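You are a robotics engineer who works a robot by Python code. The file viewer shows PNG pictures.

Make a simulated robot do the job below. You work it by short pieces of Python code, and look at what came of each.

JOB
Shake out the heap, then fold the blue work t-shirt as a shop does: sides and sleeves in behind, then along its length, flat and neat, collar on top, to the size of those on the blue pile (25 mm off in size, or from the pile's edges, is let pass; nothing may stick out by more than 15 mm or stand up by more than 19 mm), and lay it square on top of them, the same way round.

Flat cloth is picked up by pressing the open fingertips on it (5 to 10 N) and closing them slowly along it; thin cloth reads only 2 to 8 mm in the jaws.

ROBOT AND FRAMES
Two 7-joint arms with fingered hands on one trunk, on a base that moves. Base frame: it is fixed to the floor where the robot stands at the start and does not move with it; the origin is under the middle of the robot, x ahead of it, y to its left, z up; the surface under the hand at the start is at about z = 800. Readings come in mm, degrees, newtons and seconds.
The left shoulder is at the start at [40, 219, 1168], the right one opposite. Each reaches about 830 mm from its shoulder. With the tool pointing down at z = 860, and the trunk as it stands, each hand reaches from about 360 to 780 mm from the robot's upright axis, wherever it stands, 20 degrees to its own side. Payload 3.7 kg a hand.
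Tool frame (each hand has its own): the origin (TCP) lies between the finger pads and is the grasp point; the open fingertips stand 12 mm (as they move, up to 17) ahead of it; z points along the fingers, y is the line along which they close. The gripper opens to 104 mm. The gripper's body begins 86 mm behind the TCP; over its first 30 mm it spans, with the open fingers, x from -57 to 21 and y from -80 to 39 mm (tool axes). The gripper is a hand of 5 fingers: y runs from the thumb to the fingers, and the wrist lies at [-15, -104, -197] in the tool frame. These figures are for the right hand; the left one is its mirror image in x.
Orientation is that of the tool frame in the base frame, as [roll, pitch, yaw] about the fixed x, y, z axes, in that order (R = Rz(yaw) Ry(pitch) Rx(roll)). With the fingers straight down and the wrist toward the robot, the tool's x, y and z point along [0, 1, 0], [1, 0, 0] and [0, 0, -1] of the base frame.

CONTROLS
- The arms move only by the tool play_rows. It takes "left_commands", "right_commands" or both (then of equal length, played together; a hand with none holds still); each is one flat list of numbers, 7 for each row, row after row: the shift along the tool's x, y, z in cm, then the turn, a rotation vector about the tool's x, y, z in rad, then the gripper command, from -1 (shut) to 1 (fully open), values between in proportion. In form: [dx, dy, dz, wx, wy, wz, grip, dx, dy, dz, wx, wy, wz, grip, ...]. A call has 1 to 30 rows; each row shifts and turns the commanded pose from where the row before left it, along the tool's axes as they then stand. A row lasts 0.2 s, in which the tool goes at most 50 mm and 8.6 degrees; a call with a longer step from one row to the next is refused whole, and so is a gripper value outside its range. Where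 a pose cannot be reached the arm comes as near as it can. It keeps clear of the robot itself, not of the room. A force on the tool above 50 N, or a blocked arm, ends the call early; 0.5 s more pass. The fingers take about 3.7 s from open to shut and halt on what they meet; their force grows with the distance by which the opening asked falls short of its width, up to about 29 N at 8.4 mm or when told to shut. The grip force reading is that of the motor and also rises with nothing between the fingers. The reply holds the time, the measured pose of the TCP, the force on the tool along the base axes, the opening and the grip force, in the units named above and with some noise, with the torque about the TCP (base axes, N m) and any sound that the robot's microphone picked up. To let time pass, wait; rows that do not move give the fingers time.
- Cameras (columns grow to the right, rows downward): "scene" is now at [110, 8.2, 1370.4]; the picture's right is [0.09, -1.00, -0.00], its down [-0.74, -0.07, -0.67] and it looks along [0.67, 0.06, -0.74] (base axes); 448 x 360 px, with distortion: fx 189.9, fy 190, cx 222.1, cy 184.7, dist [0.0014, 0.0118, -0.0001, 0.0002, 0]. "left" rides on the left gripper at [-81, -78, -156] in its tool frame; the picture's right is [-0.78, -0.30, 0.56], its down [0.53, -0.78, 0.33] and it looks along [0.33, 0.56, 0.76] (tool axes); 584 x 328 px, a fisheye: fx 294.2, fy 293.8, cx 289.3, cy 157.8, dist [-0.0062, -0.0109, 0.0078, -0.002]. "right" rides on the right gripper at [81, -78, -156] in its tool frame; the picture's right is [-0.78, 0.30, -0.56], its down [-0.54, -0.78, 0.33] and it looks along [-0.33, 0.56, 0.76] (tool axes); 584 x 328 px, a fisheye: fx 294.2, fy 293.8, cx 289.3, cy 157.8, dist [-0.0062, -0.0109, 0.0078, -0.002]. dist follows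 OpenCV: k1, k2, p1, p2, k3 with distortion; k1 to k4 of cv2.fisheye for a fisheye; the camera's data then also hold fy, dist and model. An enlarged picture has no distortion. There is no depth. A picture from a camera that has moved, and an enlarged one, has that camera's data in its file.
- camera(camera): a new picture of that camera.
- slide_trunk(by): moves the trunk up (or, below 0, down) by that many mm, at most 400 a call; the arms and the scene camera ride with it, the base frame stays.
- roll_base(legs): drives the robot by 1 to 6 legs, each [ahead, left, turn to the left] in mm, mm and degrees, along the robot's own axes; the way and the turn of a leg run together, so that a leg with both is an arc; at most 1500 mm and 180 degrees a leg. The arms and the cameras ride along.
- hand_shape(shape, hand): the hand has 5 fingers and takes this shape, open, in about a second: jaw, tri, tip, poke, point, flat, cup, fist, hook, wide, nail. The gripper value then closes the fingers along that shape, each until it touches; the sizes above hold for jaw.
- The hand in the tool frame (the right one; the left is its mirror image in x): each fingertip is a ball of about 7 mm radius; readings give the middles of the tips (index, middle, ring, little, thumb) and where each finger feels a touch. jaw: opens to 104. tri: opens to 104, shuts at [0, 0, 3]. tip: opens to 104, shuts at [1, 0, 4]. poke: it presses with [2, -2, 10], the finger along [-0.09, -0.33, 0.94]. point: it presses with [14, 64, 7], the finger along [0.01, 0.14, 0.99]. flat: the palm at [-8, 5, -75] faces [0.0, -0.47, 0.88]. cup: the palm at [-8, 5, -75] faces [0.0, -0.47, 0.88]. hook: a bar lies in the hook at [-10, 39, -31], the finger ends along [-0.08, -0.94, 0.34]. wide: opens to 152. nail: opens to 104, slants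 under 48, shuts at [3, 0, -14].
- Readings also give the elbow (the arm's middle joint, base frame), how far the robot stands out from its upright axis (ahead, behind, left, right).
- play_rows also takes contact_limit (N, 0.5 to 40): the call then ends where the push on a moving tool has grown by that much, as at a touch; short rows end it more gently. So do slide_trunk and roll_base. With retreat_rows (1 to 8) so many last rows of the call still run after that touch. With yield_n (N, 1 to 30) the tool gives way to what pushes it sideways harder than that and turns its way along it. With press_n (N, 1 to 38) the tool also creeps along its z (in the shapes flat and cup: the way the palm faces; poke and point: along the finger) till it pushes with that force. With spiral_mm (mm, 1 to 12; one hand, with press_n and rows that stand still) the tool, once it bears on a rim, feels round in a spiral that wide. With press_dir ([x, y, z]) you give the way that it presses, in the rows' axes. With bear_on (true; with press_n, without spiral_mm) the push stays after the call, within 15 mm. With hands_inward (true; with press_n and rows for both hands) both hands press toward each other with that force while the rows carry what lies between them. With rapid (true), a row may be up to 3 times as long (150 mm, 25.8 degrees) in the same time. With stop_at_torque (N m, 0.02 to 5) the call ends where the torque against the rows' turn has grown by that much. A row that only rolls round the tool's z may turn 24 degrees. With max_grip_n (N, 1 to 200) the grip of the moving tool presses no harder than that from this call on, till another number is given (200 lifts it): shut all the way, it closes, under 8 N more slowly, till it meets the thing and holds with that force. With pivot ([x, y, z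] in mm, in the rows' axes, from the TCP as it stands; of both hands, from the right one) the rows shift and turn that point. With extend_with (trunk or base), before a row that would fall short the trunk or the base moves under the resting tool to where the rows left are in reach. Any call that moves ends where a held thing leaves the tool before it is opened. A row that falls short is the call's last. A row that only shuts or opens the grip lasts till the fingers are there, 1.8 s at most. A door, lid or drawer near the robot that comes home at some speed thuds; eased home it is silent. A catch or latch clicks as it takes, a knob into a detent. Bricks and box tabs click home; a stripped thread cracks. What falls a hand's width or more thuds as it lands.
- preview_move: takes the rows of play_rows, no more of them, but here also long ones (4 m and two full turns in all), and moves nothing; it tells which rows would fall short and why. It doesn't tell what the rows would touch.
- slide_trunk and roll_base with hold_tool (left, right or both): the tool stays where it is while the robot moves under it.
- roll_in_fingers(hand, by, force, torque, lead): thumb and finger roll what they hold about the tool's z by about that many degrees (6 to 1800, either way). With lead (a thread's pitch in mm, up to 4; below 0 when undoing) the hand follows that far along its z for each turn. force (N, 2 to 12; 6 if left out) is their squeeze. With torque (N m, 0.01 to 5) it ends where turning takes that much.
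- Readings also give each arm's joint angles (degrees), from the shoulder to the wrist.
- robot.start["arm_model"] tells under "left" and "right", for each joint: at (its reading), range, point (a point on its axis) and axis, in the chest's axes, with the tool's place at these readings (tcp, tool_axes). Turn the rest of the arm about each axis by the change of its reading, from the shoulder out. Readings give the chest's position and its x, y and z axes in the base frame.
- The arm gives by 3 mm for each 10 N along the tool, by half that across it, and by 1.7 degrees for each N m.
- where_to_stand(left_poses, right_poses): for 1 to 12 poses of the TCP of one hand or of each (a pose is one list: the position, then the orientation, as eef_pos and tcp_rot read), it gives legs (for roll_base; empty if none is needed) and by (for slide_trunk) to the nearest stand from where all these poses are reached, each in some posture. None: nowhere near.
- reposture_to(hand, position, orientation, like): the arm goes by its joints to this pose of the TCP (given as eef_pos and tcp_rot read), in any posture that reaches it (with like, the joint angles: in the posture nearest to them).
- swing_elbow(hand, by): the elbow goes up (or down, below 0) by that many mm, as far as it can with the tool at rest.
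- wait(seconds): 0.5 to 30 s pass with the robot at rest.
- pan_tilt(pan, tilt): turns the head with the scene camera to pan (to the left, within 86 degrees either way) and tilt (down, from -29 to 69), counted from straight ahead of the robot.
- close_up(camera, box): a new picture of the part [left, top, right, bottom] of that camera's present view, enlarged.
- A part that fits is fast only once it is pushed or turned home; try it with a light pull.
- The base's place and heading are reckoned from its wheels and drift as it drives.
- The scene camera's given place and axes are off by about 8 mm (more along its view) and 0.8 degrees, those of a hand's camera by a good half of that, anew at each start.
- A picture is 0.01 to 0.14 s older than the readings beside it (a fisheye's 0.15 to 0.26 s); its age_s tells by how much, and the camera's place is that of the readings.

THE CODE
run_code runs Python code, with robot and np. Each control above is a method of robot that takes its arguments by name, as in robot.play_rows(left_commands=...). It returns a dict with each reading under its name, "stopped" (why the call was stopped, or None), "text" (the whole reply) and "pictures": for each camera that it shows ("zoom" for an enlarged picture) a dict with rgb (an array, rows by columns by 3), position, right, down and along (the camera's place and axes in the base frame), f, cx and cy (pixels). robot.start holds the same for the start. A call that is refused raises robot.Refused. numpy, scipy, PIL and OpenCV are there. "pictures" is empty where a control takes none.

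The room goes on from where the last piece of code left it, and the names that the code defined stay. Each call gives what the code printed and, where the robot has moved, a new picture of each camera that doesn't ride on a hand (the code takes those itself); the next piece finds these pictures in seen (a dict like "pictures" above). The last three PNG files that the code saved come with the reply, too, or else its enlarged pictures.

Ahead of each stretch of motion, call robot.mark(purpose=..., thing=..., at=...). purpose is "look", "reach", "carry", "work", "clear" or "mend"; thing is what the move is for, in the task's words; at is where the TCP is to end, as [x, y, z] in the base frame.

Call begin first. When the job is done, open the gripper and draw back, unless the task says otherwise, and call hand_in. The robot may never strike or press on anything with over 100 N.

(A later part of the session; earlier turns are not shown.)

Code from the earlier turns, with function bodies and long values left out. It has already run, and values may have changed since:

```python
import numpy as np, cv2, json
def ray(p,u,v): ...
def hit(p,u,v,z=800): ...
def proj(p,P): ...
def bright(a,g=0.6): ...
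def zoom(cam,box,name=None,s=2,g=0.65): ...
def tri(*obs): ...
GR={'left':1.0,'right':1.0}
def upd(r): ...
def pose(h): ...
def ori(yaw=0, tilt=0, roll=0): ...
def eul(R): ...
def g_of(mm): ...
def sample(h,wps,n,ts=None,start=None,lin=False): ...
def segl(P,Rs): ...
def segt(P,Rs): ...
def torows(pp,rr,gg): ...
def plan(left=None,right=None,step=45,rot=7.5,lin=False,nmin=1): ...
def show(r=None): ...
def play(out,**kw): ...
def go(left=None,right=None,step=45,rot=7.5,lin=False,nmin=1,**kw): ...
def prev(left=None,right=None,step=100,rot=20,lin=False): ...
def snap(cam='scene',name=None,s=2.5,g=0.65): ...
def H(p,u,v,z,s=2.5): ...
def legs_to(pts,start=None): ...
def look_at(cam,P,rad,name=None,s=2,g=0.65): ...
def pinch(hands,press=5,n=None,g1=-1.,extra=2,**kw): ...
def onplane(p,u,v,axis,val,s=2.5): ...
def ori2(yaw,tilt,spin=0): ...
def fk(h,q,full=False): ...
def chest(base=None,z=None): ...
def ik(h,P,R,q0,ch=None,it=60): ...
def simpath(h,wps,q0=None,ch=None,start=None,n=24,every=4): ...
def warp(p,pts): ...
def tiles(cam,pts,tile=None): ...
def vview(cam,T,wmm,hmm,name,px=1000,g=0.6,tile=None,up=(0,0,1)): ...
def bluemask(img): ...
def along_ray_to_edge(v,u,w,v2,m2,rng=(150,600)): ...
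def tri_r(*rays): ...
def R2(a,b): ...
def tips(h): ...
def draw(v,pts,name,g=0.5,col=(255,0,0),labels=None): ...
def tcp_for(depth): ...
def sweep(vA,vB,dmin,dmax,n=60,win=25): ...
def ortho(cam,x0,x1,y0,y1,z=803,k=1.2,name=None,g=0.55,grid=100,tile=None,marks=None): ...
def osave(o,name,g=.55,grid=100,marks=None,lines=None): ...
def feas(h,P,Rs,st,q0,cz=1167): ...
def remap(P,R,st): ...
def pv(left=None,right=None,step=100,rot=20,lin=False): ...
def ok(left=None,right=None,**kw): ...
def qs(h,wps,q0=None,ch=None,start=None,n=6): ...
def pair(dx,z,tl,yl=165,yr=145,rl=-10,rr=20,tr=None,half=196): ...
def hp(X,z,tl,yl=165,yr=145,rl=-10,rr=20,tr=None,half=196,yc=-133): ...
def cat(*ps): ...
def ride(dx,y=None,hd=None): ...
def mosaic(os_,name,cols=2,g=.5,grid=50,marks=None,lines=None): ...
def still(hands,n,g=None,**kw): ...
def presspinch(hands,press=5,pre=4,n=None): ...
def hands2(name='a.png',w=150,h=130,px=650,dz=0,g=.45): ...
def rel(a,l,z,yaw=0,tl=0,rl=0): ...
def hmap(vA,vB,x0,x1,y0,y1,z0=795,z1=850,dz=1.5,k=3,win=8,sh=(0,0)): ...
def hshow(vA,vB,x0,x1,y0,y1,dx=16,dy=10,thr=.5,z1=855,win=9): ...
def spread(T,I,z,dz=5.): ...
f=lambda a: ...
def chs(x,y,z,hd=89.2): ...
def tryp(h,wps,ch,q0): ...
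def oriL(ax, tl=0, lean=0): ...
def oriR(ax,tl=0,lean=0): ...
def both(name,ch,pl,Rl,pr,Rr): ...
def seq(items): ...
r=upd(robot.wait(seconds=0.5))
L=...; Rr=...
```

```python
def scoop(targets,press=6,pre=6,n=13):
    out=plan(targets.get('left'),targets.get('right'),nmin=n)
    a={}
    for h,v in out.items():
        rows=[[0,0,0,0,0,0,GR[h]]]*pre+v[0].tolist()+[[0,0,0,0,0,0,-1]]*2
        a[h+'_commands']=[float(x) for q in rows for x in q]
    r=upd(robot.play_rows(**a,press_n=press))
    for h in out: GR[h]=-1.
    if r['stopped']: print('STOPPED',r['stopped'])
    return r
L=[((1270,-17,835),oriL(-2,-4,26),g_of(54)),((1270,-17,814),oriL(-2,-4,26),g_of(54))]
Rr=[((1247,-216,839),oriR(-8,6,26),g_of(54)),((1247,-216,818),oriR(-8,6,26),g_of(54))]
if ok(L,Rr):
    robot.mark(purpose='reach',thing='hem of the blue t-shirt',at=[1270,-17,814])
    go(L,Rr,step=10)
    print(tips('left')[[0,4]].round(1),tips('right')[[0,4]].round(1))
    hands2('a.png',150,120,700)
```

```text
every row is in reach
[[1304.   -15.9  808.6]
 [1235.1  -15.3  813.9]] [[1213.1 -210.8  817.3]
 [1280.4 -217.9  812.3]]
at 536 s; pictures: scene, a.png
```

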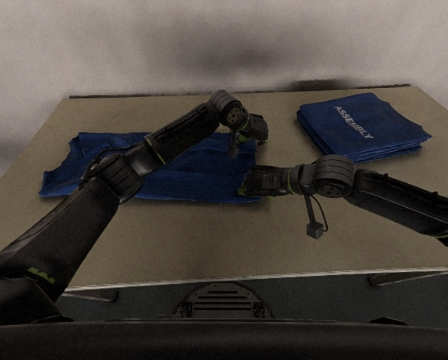

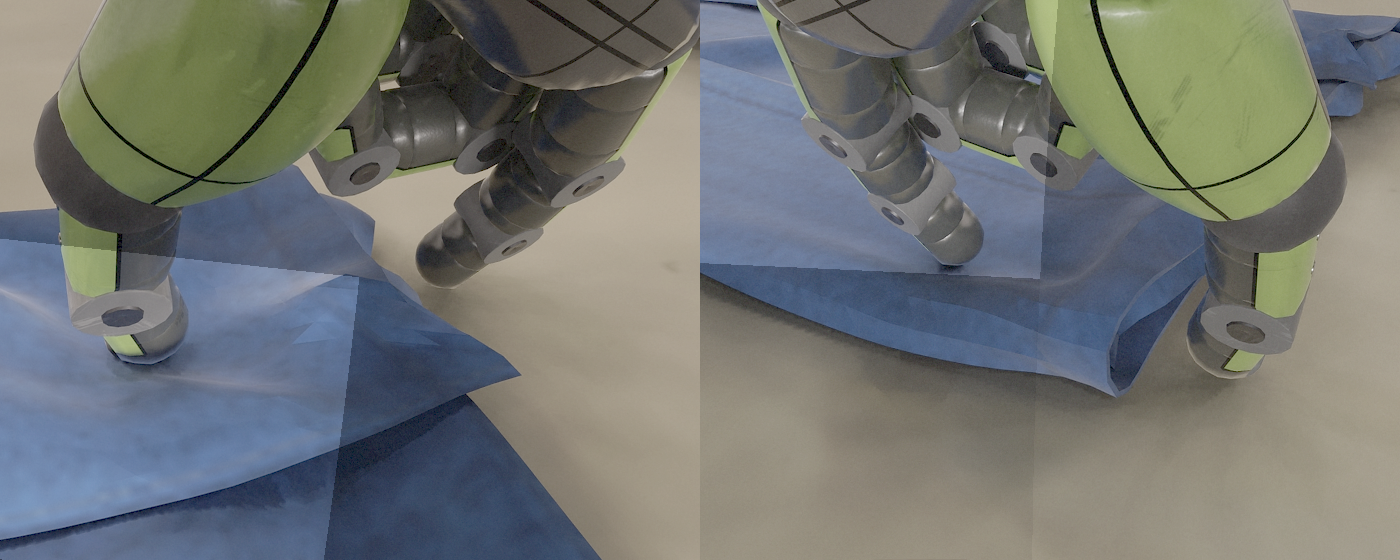

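```python
pl,Rl=pose('left');pr,Rr_=pose('right')
ux=np.array([np.cos(np.radians(-4)),np.sin(np.radians(-4)),0])
r=scoop({'left':[(pl-ux*21+[0,0,-1],oriL(-2,-9,26),g_of(10)),(pl-ux*23+[0,0,-1],oriL(-2,-10,26),-1)],
         'right':[(pr-ux*21+[0,0,-1],oriR(-8,11,26),g_of(10)),(pr-ux*23+[0,0,-1],oriR(-8,12,26),-1)]},n=12)
show()
hands2('a.png',150,120,700)
```

```text
L p=[1248.9  -12.6  811.9] rot=[-170.4  -26.1   87.8] F=[ 0.3 -1.4  6.9] open=10.2 gf=29.0 elbow=[ 933.1 -251.2  963.9]
   q=[ 67.7   4.1 -65.4  67.6  55.1 -64.  -38.3]
R p=[1224.7 -211.8  814.7] rot=[167.8  26.3 -97.8] F=[2.4 0.3 5.7] open=10.0 gf=28.7 elbow=[1608.1 -442.1  942. ]
   q=[ 46.1  53.4 -61.7 128.4  63.2 -44.1 -30.8]
t=540.9 base=[1134.5, -602.3, 85.8] chest=[1134.3, -602.3, 1076.1] out=[630.0, 390.0, 300.0, 540.0] head=[-0.1, 55.0] stopped=None
at 542 s; pictures: scene, a.png
```

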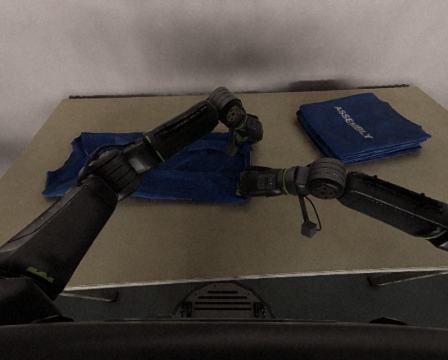

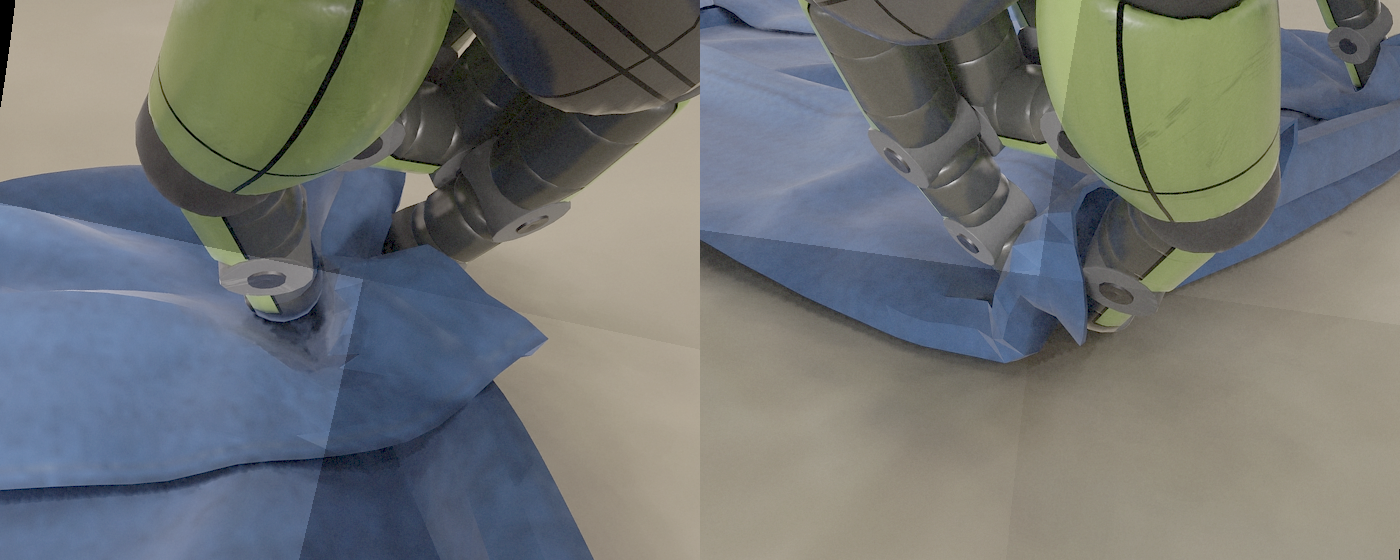

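```python
L=[((1246,-13,838),oriL(-2,-7,26),-1),((1226,-11,900),oriL(-2,0,26),-1)]
Rr=[((1222,-212,841),oriR(-8,8,26),-1),((1204,-211,902),oriR(-8,0,26),-1)]
if ok(L,Rr):
    robot.mark(purpose='work',thing='hem of the blue t-shirt',at=[1226,-11,900])
    go(L,Rr,step=14)
    show()
    vr=vview('right',[1205,-150,860],330,240,'a.png',1100,tile=600)
    vl=vview('left',[1220,-15,870],220,170,'b.png',900,tile=600)
    o=ortho('scene',560,1360,-400,200,z=810,k=1.3,name='c.png',grid=50)
```

```text
every row is in reach
L p=[1223.9  -10.   895.2] rot=[-179.7  -25.3   87.9] F=[-0.5 -0.1  0.1] open=10.2 gf=12.8 elbow=[ 894.9 -245.2  983.9]
   q=[ 70.8  10.7 -56.7  74.7  66.1 -68.  -43.7]
R p=[1203.2 -210.6  899.5] rot=[-179.9   25.8  -98.2] F=[1.4 0.2 0.2] open=8.3 gf=13.7 elbow=[1561.  -359.1  976. ]
   q=[ 64.3  40.1 -59.7 132.1  62.5 -73.6 -10.2]
t=543.7 base=[1134.5, -602.3, 85.7] chest=[1133.8, -600.6, 1076.1] out=[630.0, 390.0, 340.0, 480.0] head=[-0.1, 55.0] stopped=None
at 544 s; pictures: scene, a.png, b.png, c.png
```

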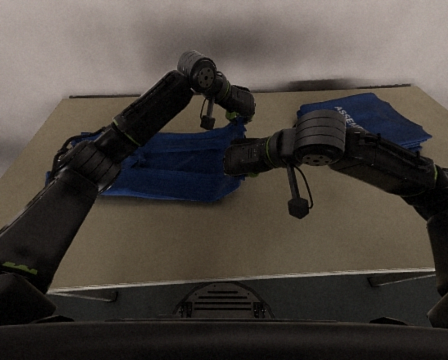

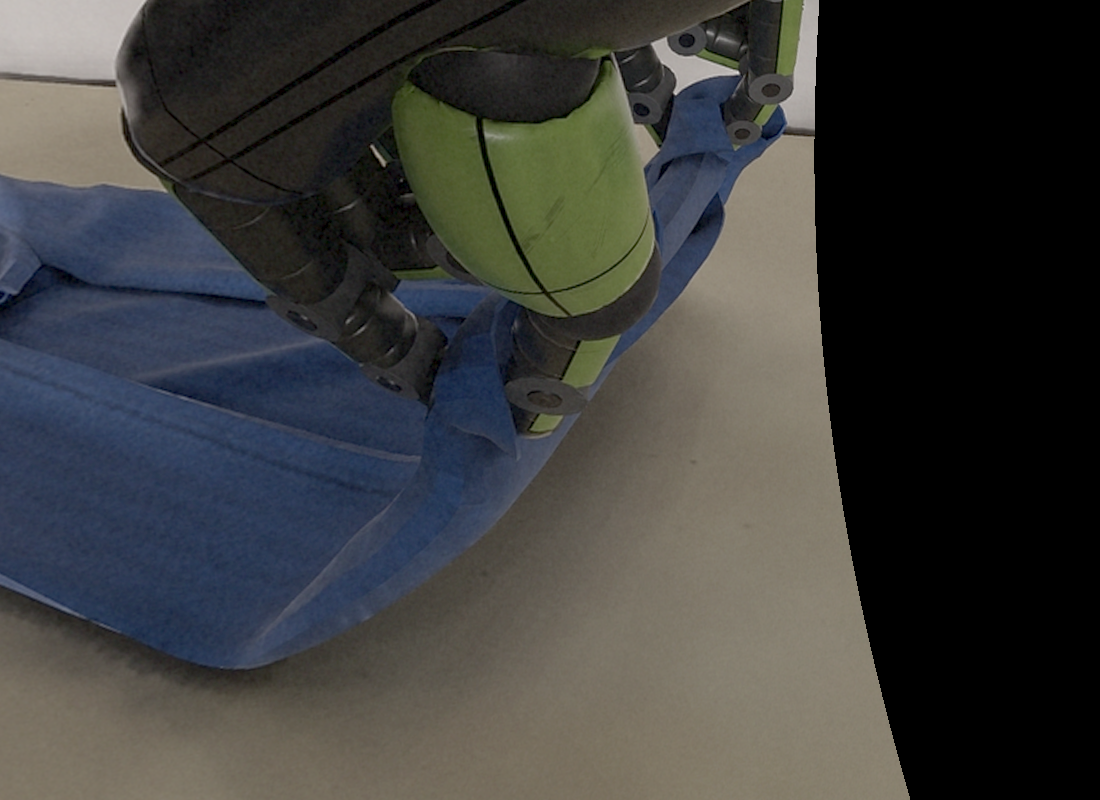

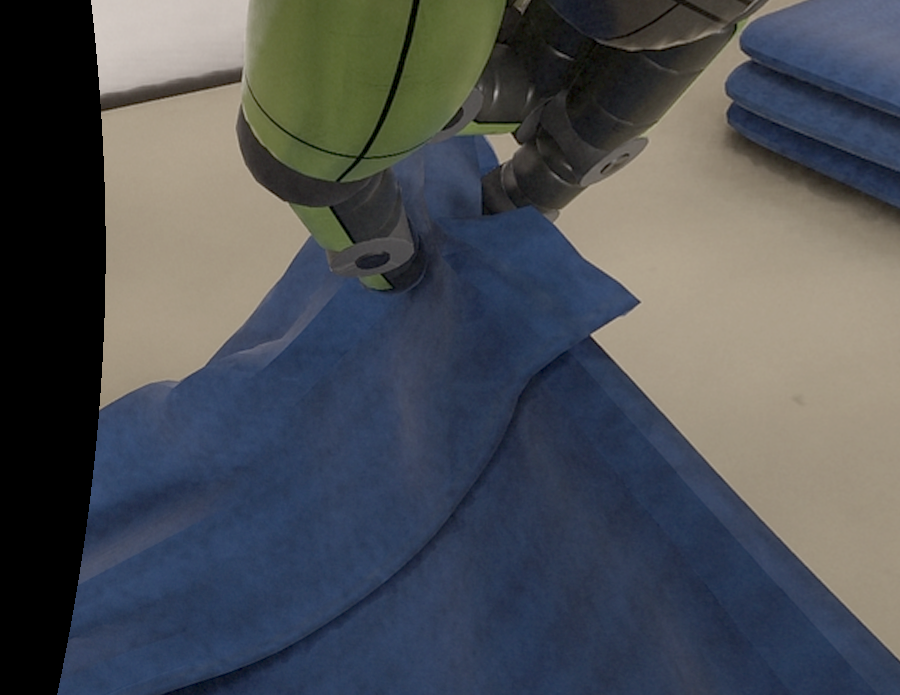

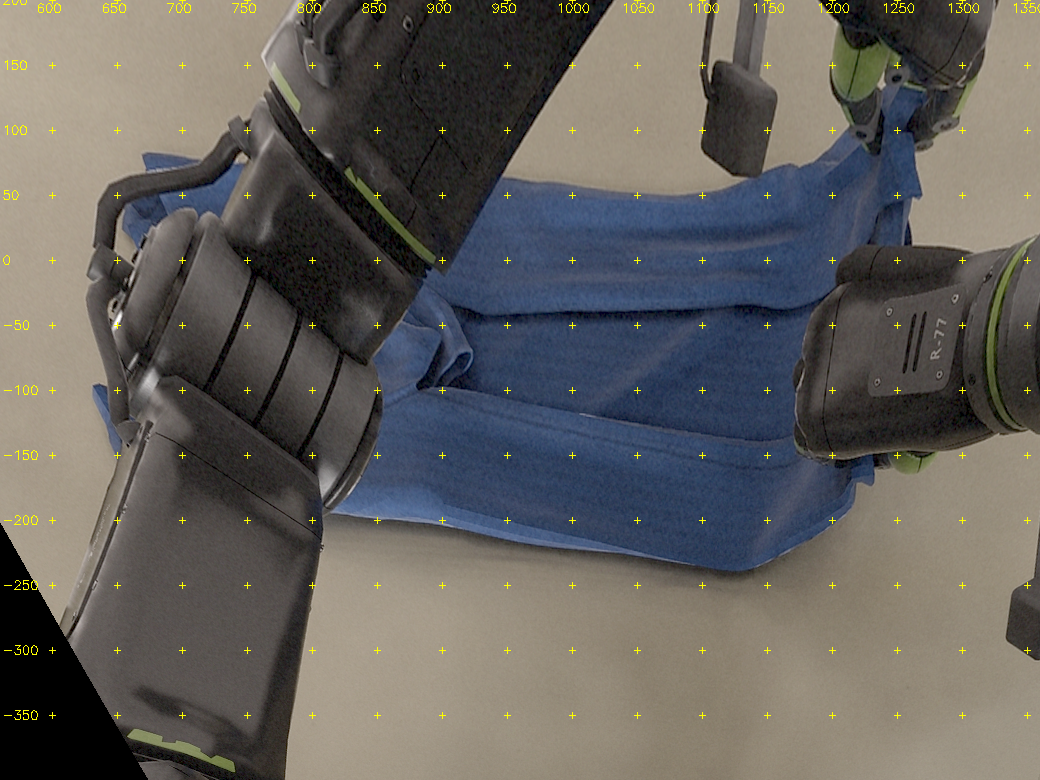

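```python
L=[((1195,0,955),oriL(-2,0,26),-1),((1150,10,990),oriL(-2,0,26),-1)]
Rr=[((1175,-200,958),oriR(-8,0,26),-1),((1131,-191,993),oriR(-8,0,26),-1)]
if ok(L,Rr):
    robot.mark(purpose='work',thing='hem of the blue t-shirt, folded up to the collar',at=[800,10,990])
    go(L,Rr,step=24)
    r=ride(-350);print(r['stopped'])
    show()
    o=ortho('scene',560,1260,-350,200,z=810,k=1.4,name='a.png',grid=50)
    snap('right','b.png',s=1.8);snap('left','c.png',s=1.8)
```

```text
every row is in reach
None
L p=[798.2   6.2 990.1] rot=[179.8 -26.2  88. ] F=[-0.5  0.3  0. ] open=10.2 gf=13.7 elbow=[ 506.1 -241.  1029. ]
   q=[ 78.7  17.5 -49.5  74.8  74.6 -77.6 -48.8]
R p=[ 778.9 -193.2  991.7] rot=[-179.8   25.8  -98.2] F=[1.1 0.4 0.3] open=8.3 gf=13.5 elbow=[1128.1 -293.  1034.9]
   q=[ 80.   22.4 -58.2 119.9  68.7 -83.5  -3.8]
t=549.5 base=[781.2, -610.2, 85.8] chest=[780.1, -602.9, 1076.2] out=[640.0, 390.0, 380.0, 400.0] head=[-0.1, 55.0] stopped=None
at 550 s; pictures: scene, a.png, b.png, c.png
```

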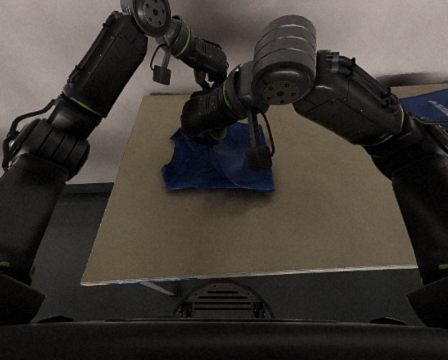

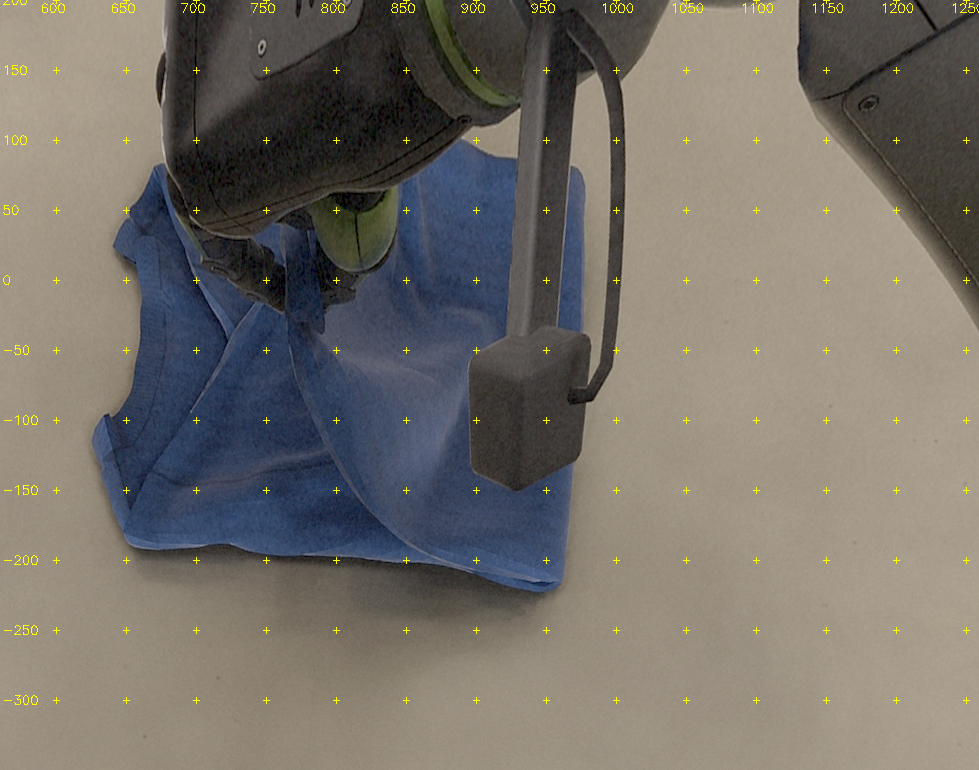

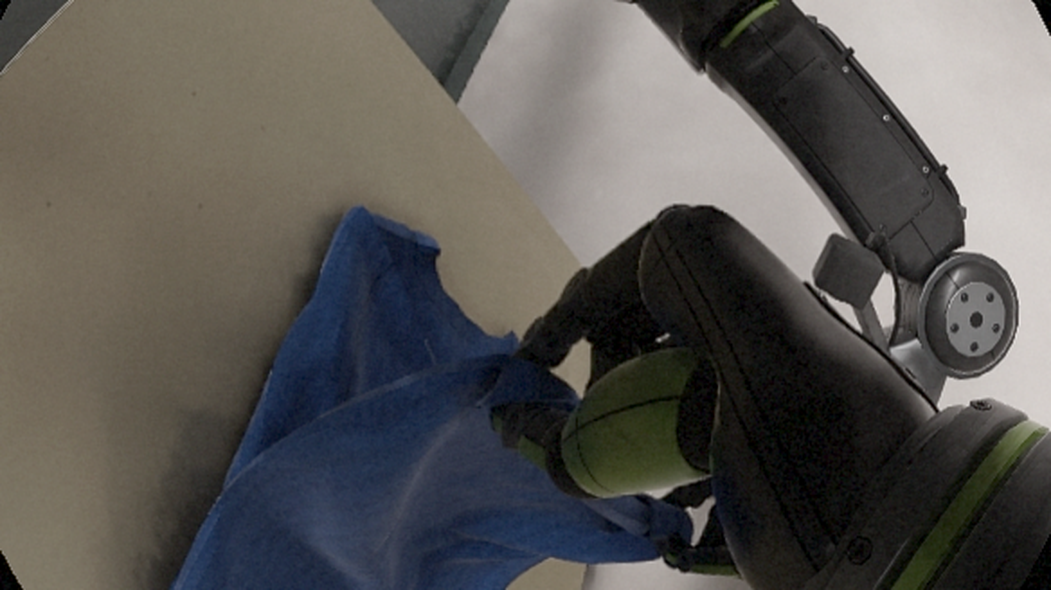

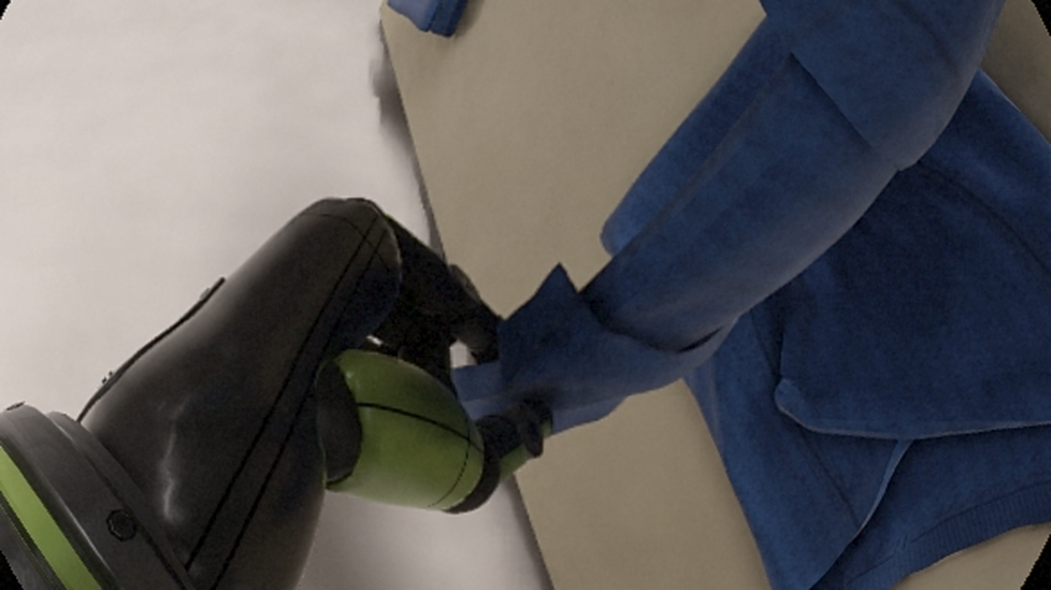

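```python
L=[((748,33,928),oriL(-2,8,26),-1),((716,42,872),oriL(-2,16,26),-1),((706,44,842),oriL(-2,20,26),-1)]
Rr=[((730,-166,931),oriR(-8,-6,26),-1),((698,-157,876),oriR(-8,-12,26),-1),((688,-156,846),oriR(-8,-15,26),-1)]
print(qs('left',L)[-1],qs('right',Rr)[-1])
if ok(L,Rr):
    robot.mark(purpose='work',thing='hem of the blue t-shirt, folded up to the collar',at=[706,44,842])
    go(L,Rr,step=20)
    show()
    o=ortho('scene',560,1060,-300,160,z=822,k=2,name='a.png',grid=50)
    hands2('b.png',200,160,700)
    vl=vview('left',[800,0,830],330,240,'c.png',1000,tile=600)
```

```text
[59, 24, -36, 56, 96, -70, -93] e0 elb[465, -283, 937] [74, 2, -79, 96, 48, -81, 0] e0 elb[1013, -276, 993]
every row is in reach
L p=[707.1  44.3 841.8] rot=[159.9 -25.8  88.3] F=[-0.4  0.7  0.6] open=9.1 gf=13.5 elbow=[ 464.8 -284.   934. ]
   q=[ 57.9  23.9 -35.2  58.   94.8 -70.1 -91.6]
R p=[ 687.7 -155.7  845.8] rot=[-165.2   26.1  -98.1] F=[1.  0.2 0.3] open=8.3 gf=13.4 elbow=[1014.2 -274.9  992.1]
   q=[ 73.8   1.7 -78.7  97.3  48.  -81.6   0.2]
t=552.9 base=[781.1, -610.1, 85.8] chest=[779.1, -602.8, 1076.1] out=[670.0, 390.0, 410.0, 280.0] head=[-0.1, 55.0] stopped=None
at 554 s; pictures: scene, a.png, b.png, c.png
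```

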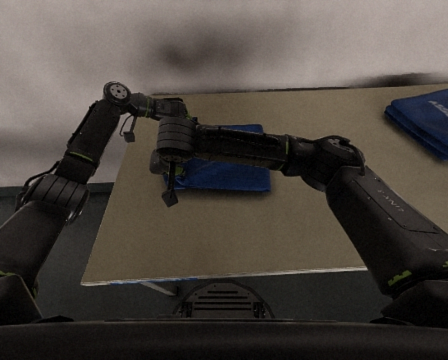

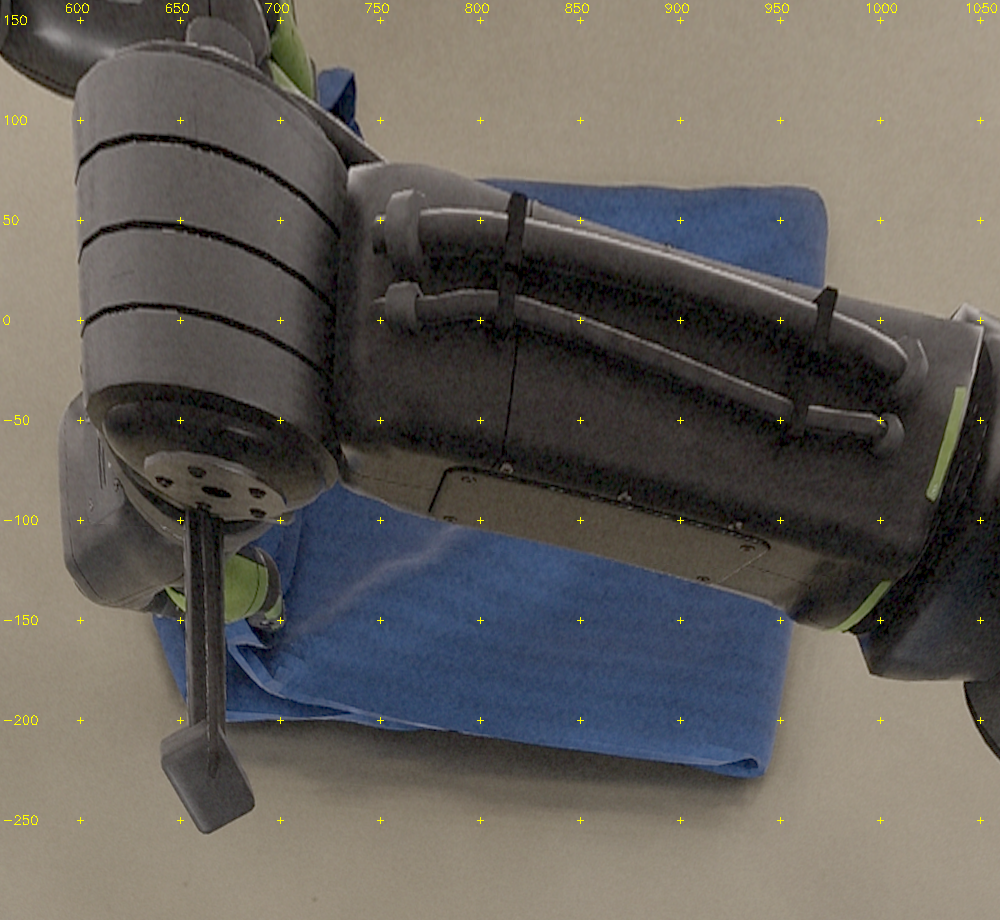

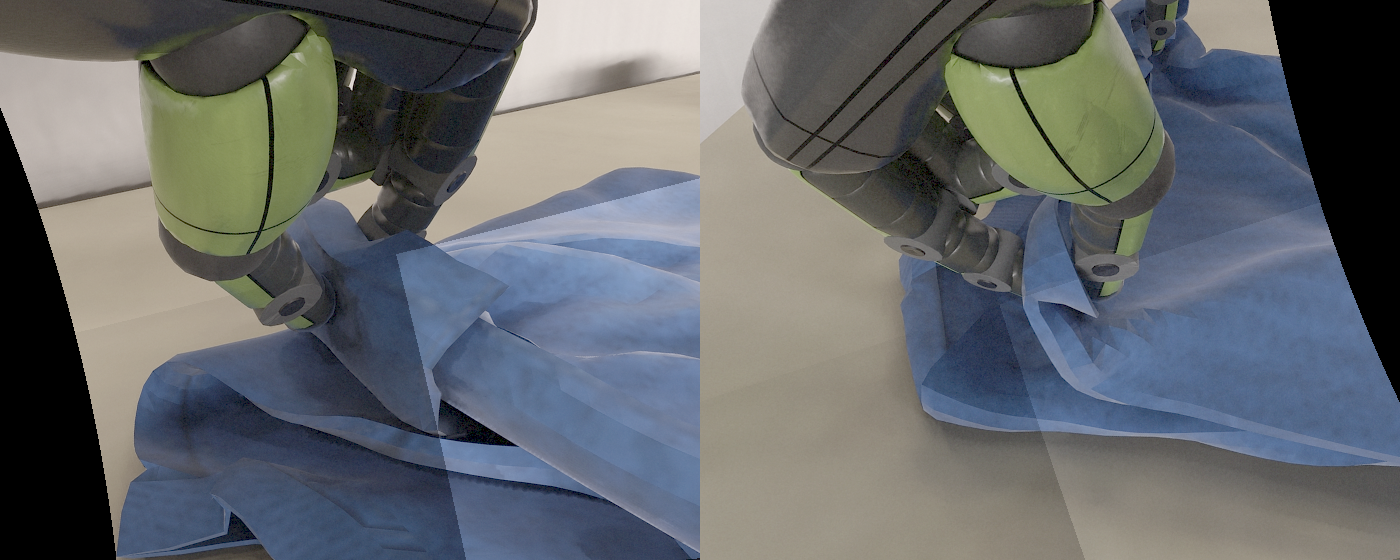

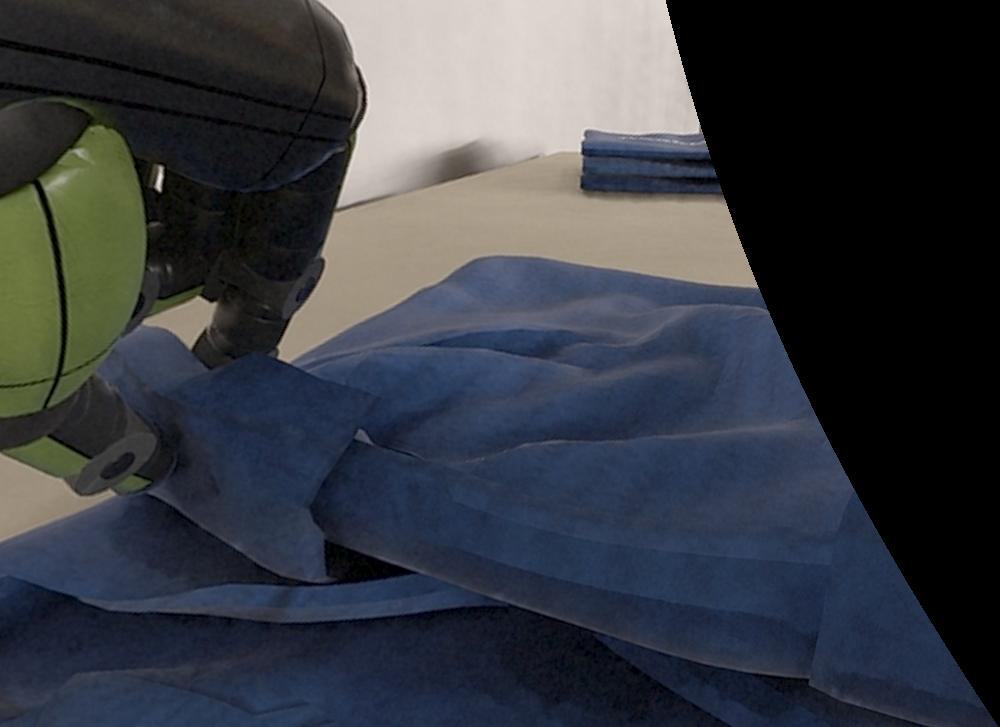

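```python
L=[((704,44,835),oriL(-2,10,26),g_of(14)),((690,45,832),oriL(-2,-2,26),g_of(24)),((652,49,830),oriL(-2,-12,26),g_of(26)),((645,48,862),oriL(0,-10,28),g_of(36))]
Rr=[((686,-156,839),oriR(-8,-6,26),g_of(14)),((672,-155,836),oriR(-8,4,26),g_of(24)),((634,-152,834),oriR(-8,12,26),g_of(26)),((632,-153,866),oriR(-10,10,28),g_of(36))]
print(qs('left',L),qs('right',Rr))
if ok(L,Rr):
    robot.mark(purpose='work',thing='hem of the blue t-shirt',at=[652,49,830])
    go(L,Rr,step=9,rot=4)
    show()
    o=ortho('scene',560,1060,-300,160,z=822,k=2,name='a.png',grid=50)
    vl=vview('left',[690,20,825],220,170,'b.png',1000,tile=600);vr=vview('right',[660,-130,825],220,170,'c.png',1000,tile=600)
```

```text
['[59, 25, -41, 63, 86, -67, -82] e0 elb[460, -283, 940]', '[62, 26, -47, 68, 75, -68, -70] e0 elb[456, -278, 952]', '[64, 28, -50, 70, 68, -71, -65] e0 elb[446, -278, 964]', '[65, 31, -49, 74, 69, -72, -63] e0 elb[433, -280, 971]'] ['[70, 7, -77, 101, 46, -72, -3] e0 elb[1042, -285, 972]', '[66, 11, -76, 103, 46, -62, -6] e0 elb[1061, -296, 951]', '[63, 8, -75, 99, 45, -52, -9] e0 elb[1047, -301, 936]', '[66, 6, -74, 101, 42, -60, -4] e0 elb[1035, -291, 953]']
every row is in reach
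L p=[644.6  47.4 863.2] rot=[-170.2  -28.2   89.9] F=[-0.4 -0.2 -0.1] open=35.9 gf=0.1 elbow=[ 430.  -281.9  973. ]
   q=[ 65.2  31.6 -48.9  75.1  69.3 -71.4 -62.2]
R p=[ 632.7 -153.6  866.6] rot=[170.3  28.  -99.7] F=[ 1.   0.  -0.2] open=37.4 gf=0.1 elbow=[1036.1 -291.   953.1]
   q=[ 65.8   5.9 -73.8 101.6  42.3 -60.4  -4.6]
t=562.1 base=[781.1, -610.1, 85.8] chest=[779.2, -602.8, 1076.9] out=[680.0, 390.0, 450.0, 290.0] head=[-0.1, 55.0] stopped=None
at 562 s; pictures: scene, a.png, b.png, c.png
```

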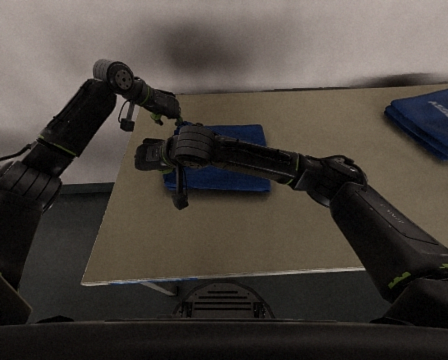

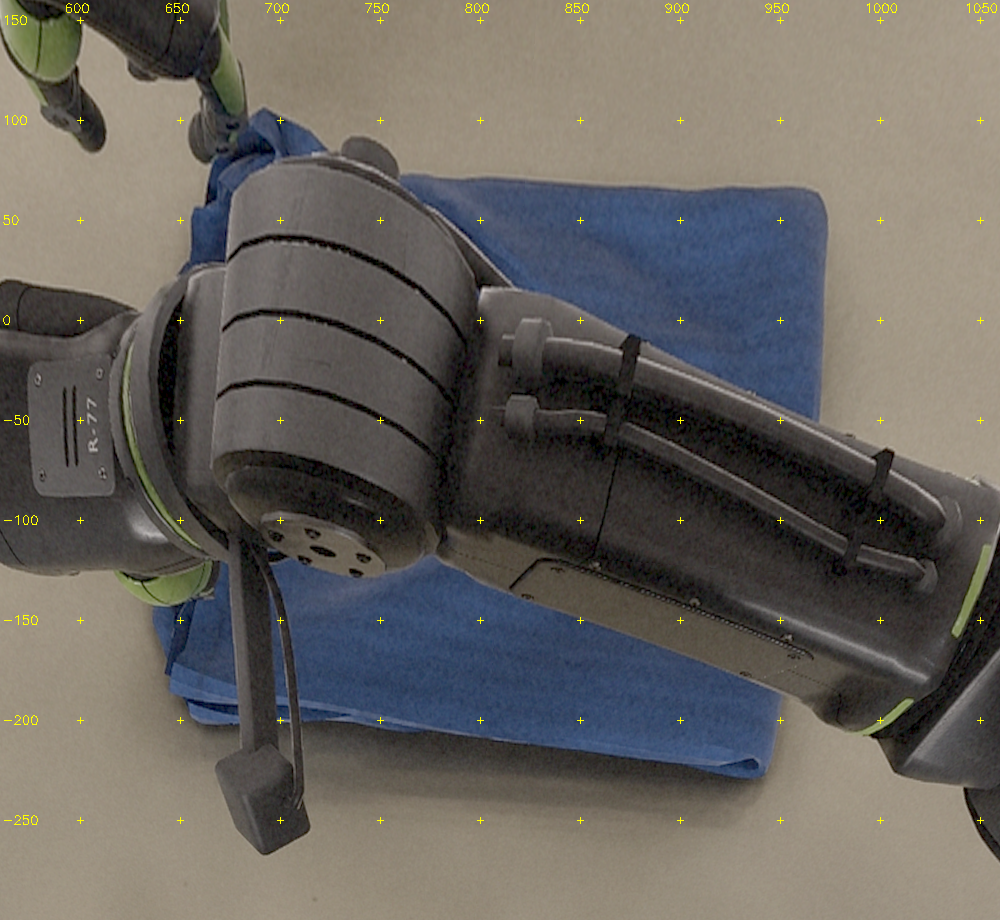

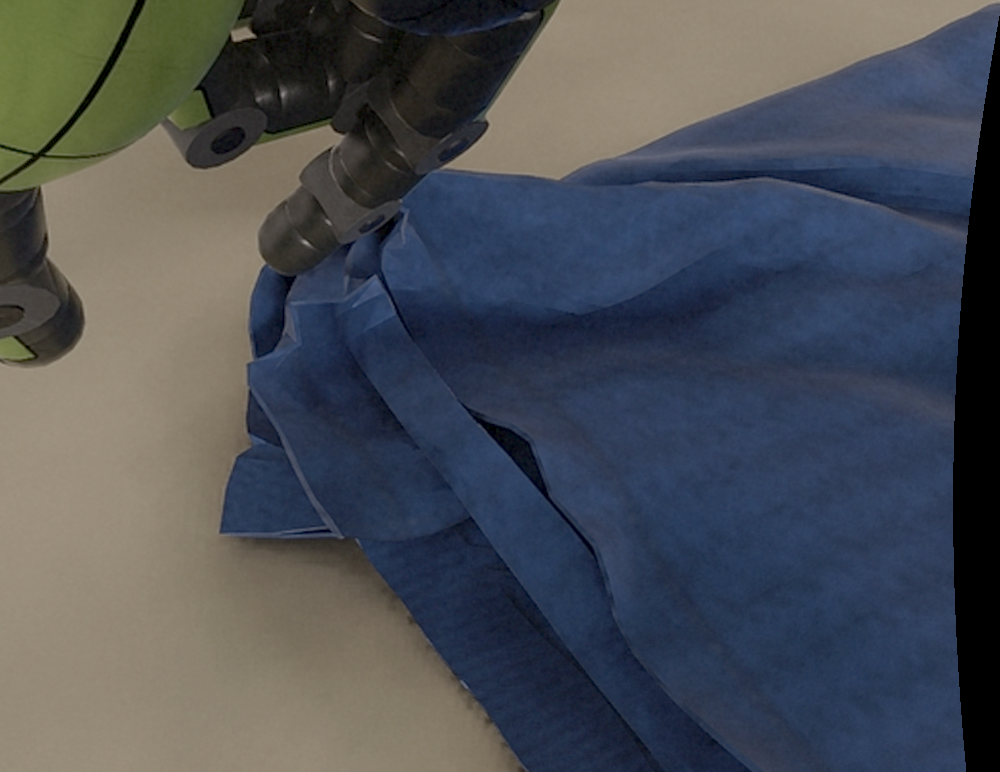

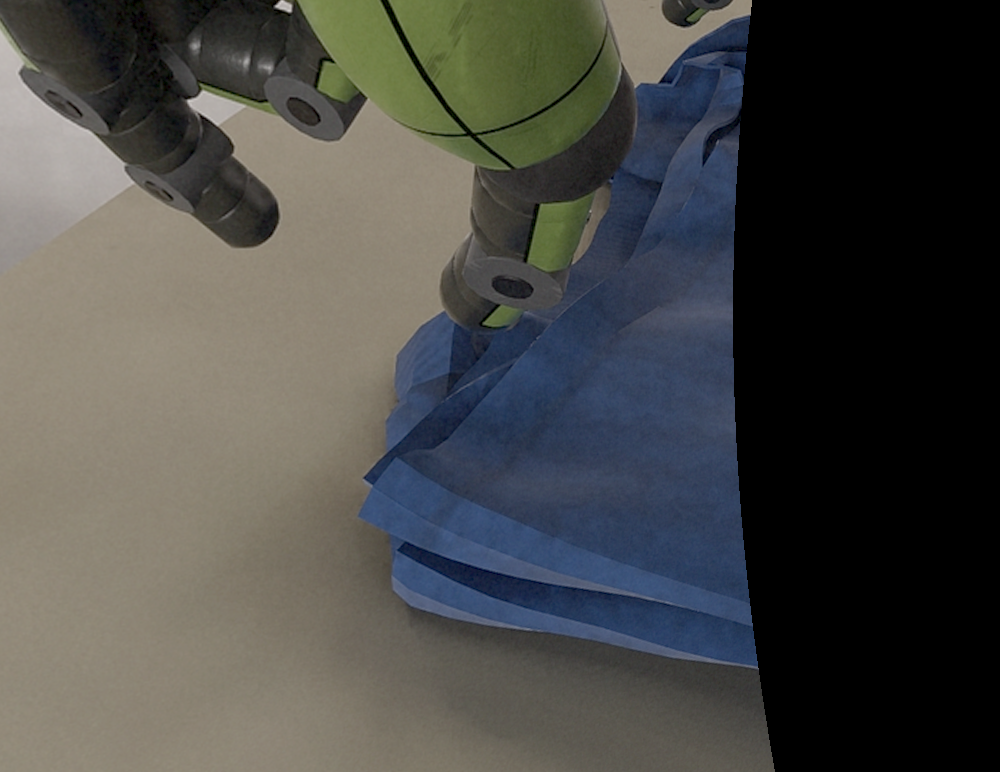

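```python
a=ortho('left',610,760,-40,110,z=808,k=3.4,tile=600);b=ortho('right',590,740,-230,-80,z=808,k=3.4,tile=600)
c=ortho('left',610,760,-40,110,z=826,k=3.4,tile=600);d=ortho('right',590,740,-230,-80,z=826,k=3.4,tile=600)
mosaic([a,b,c,d],'a.png',grid=20)
print(pose('left')[0],pose('right')[0])
vs=vview('scene',[800,-205,815],360,120,'b.png',1300,tile=600)
snap('left','c.png',s=1.8)
```

```text
[644.6  47.4 863.2] [ 632.7 -153.6  866.6]
at 562 s; pictures: a.png, b.png, c.png
```

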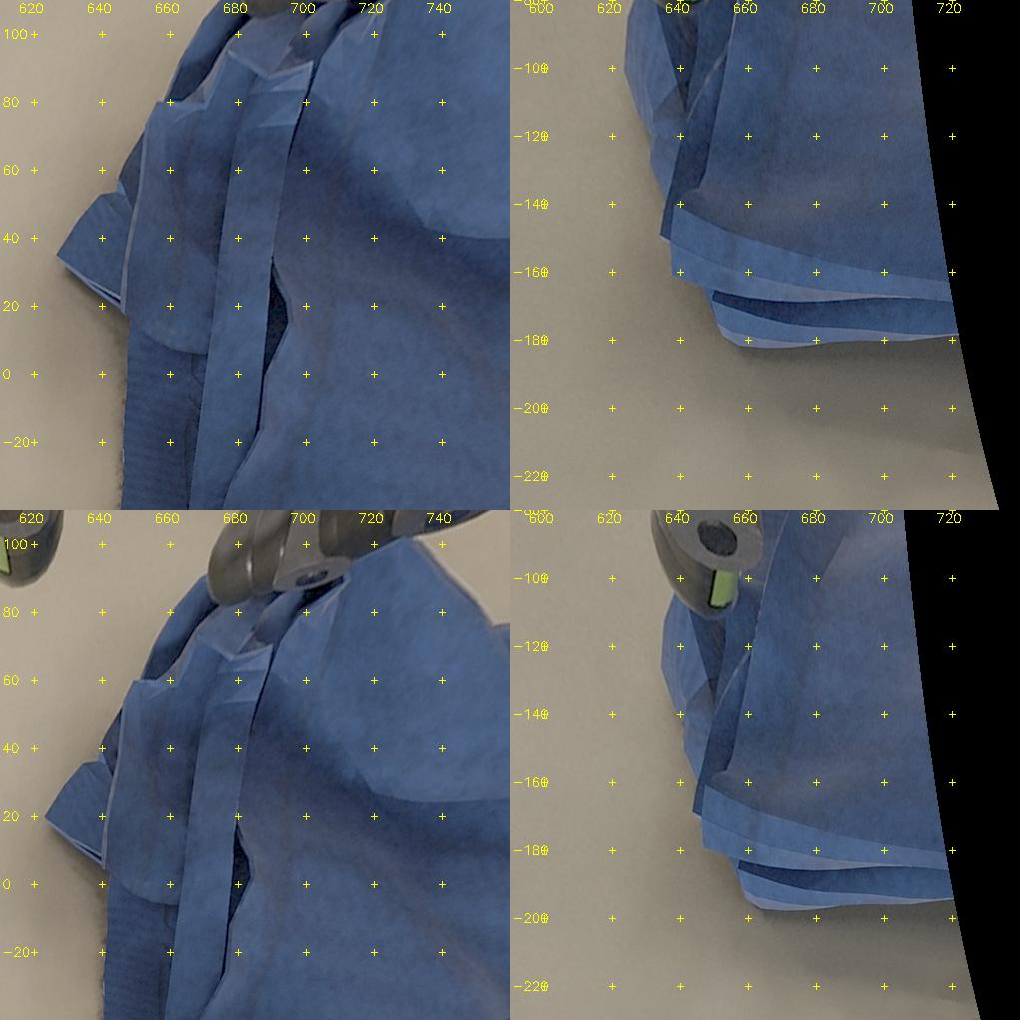

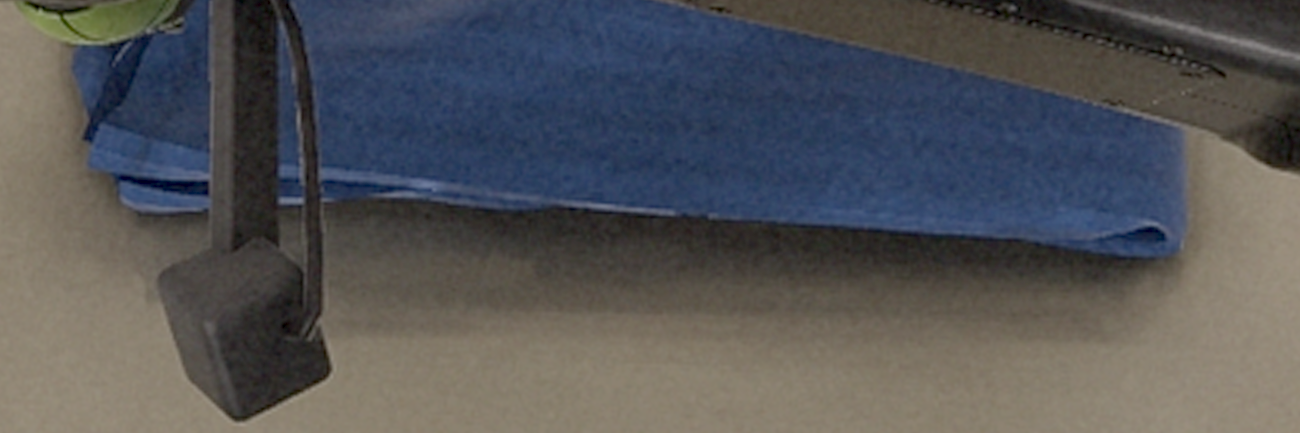

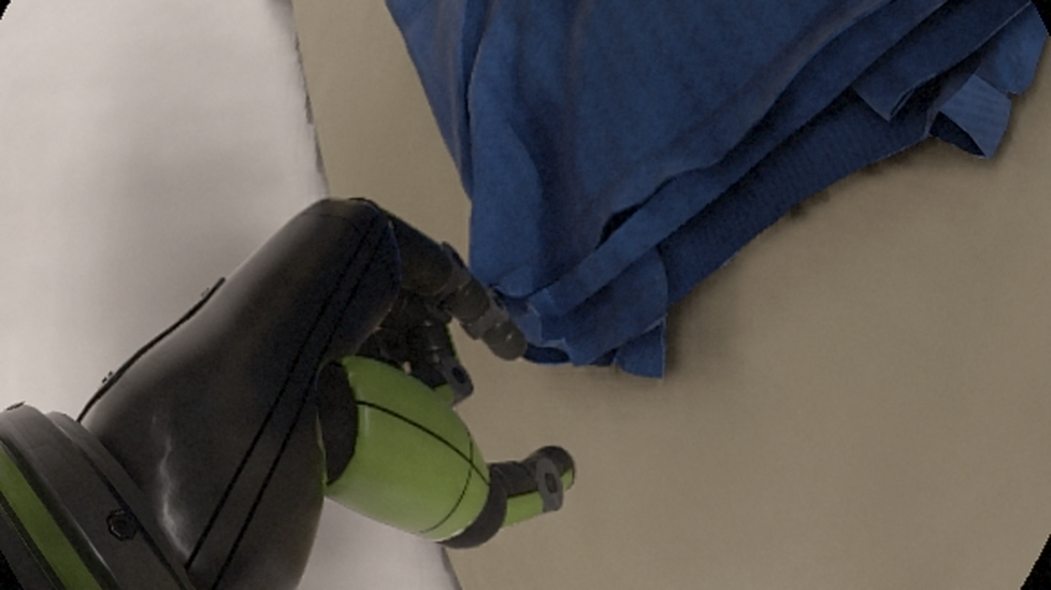

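```python
L=[((664,49,858),oriL(3,6,32),g_of(62)),((668,50,845),oriL(4,8,32),g_of(64)),((668,50,819),oriL(4,8,32),g_of(64))]
Rr=[((650,-155,862),oriR(-11,-6,32),g_of(54)),((654,-156,849),oriR(-12,-8,32),g_of(56)),((654,-156,823),oriR(-12,-8,32),g_of(56))]
print(qs('left',L)[-1],qs('right',Rr)[-1])
if ok(L,Rr):
    robot.mark(purpose='reach',thing='collar end of the folded blue t-shirt',at=[668,50,819])
    go(L,Rr,step=9,rot=5,nmin=8)
    show();print(tips('left')[[0,4]].round(1),tips('right')[[0,4]].round(1))
    hands2('a.png',170,130,700)
```

```text
[54, 31, -41, 72, 81, -58, -78] e0 elb[428, -306, 926] [68, -1, -82, 97, 34, -77, 5] e0 elb[997, -286, 962]
every row is in reach
L p=[667.8  50.9 817.9] rot=[172.4 -32.2  93.9] F=[-1.   0.4  0.2] open=63.8 gf=0.0 elbow=[ 427.8 -307.1  925. ]
   q=[ 53.7  31.4 -41.2  72.9  79.9 -58.2 -77.2]
R p=[ 654.1 -156.   822.3] rot=[-172.    32.1 -102.1] F=[1.1 0.  0.9] open=54.6 gf=0.2 elbow=[ 998.  -284.   963.2]
   q=[ 68.6  -0.9 -82.1  97.7  34.1 -76.9   5.5]
t=566.5 base=[781.1, -610.1, 85.8] chest=[778.9, -603.0, 1076.2] out=[680.0, 390.0, 450.0, 270.0] head=[-0.1, 55.0] stopped=None
[[707.1  53.  819.1]
 [627.9  52.4 810.7]] [[ 621.9 -144.3  815.4]
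 [ 687.9 -164.3  824.8]]
at 567 s; pictures: scene, a.png
```

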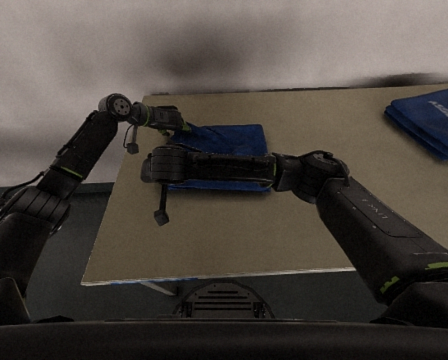

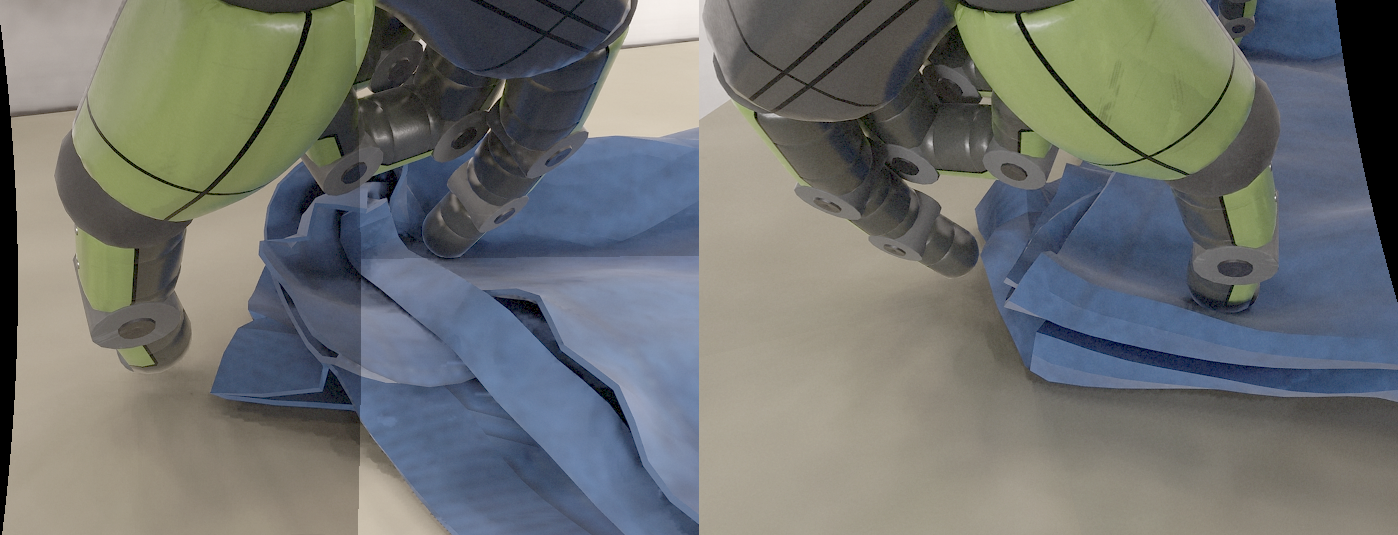

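```python
import inspect
show()
print(tips('left'),tips('right'))
```

```text
L p=[667.8  50.9 817.9] rot=[172.4 -32.2  93.9] F=[-1.   0.4  0.2] open=63.8 gf=0.0 elbow=[ 427.8 -307.1  925. ]
   q=[ 53.7  31.4 -41.2  72.9  79.9 -58.2 -77.2]
R p=[ 654.1 -156.   822.3] rot=[-172.    32.1 -102.1] F=[1.1 0.  0.9] open=54.6 gf=0.2 elbow=[ 998.  -284.   963.2]
   q=[ 68.6  -0.9 -82.1  97.7  34.1 -76.9   5.5]
t=566.5 base=[781.1, -610.1, 85.8] chest=[778.9, -603.0, 1076.2] out=[680.0, 390.0, 450.0, 270.0] head=[-0.1, 55.0] stopped=None
[[707.1  53.  819.1]
 [658.8  33.4 861.6]
 [653.1  42.9 876.5]
 [651.8  49.  889. ]
 [627.9  52.4 810.7]] [[ 621.9 -144.3  815.4]
 [ 646.3 -173.6  867.5]
 [ 651.9 -163.5  881.6]
 [ 653.4 -158.3  894.4]
 [ 687.9 -164.3  824.8]]
at 567 s; pictures: none, as the robot has not moved
```

```python
hands2('a.png',w=200,h=160,px=650)
snap('scene','b.png')
```

```text
at 567 s; pictures: a.png, b.png
```

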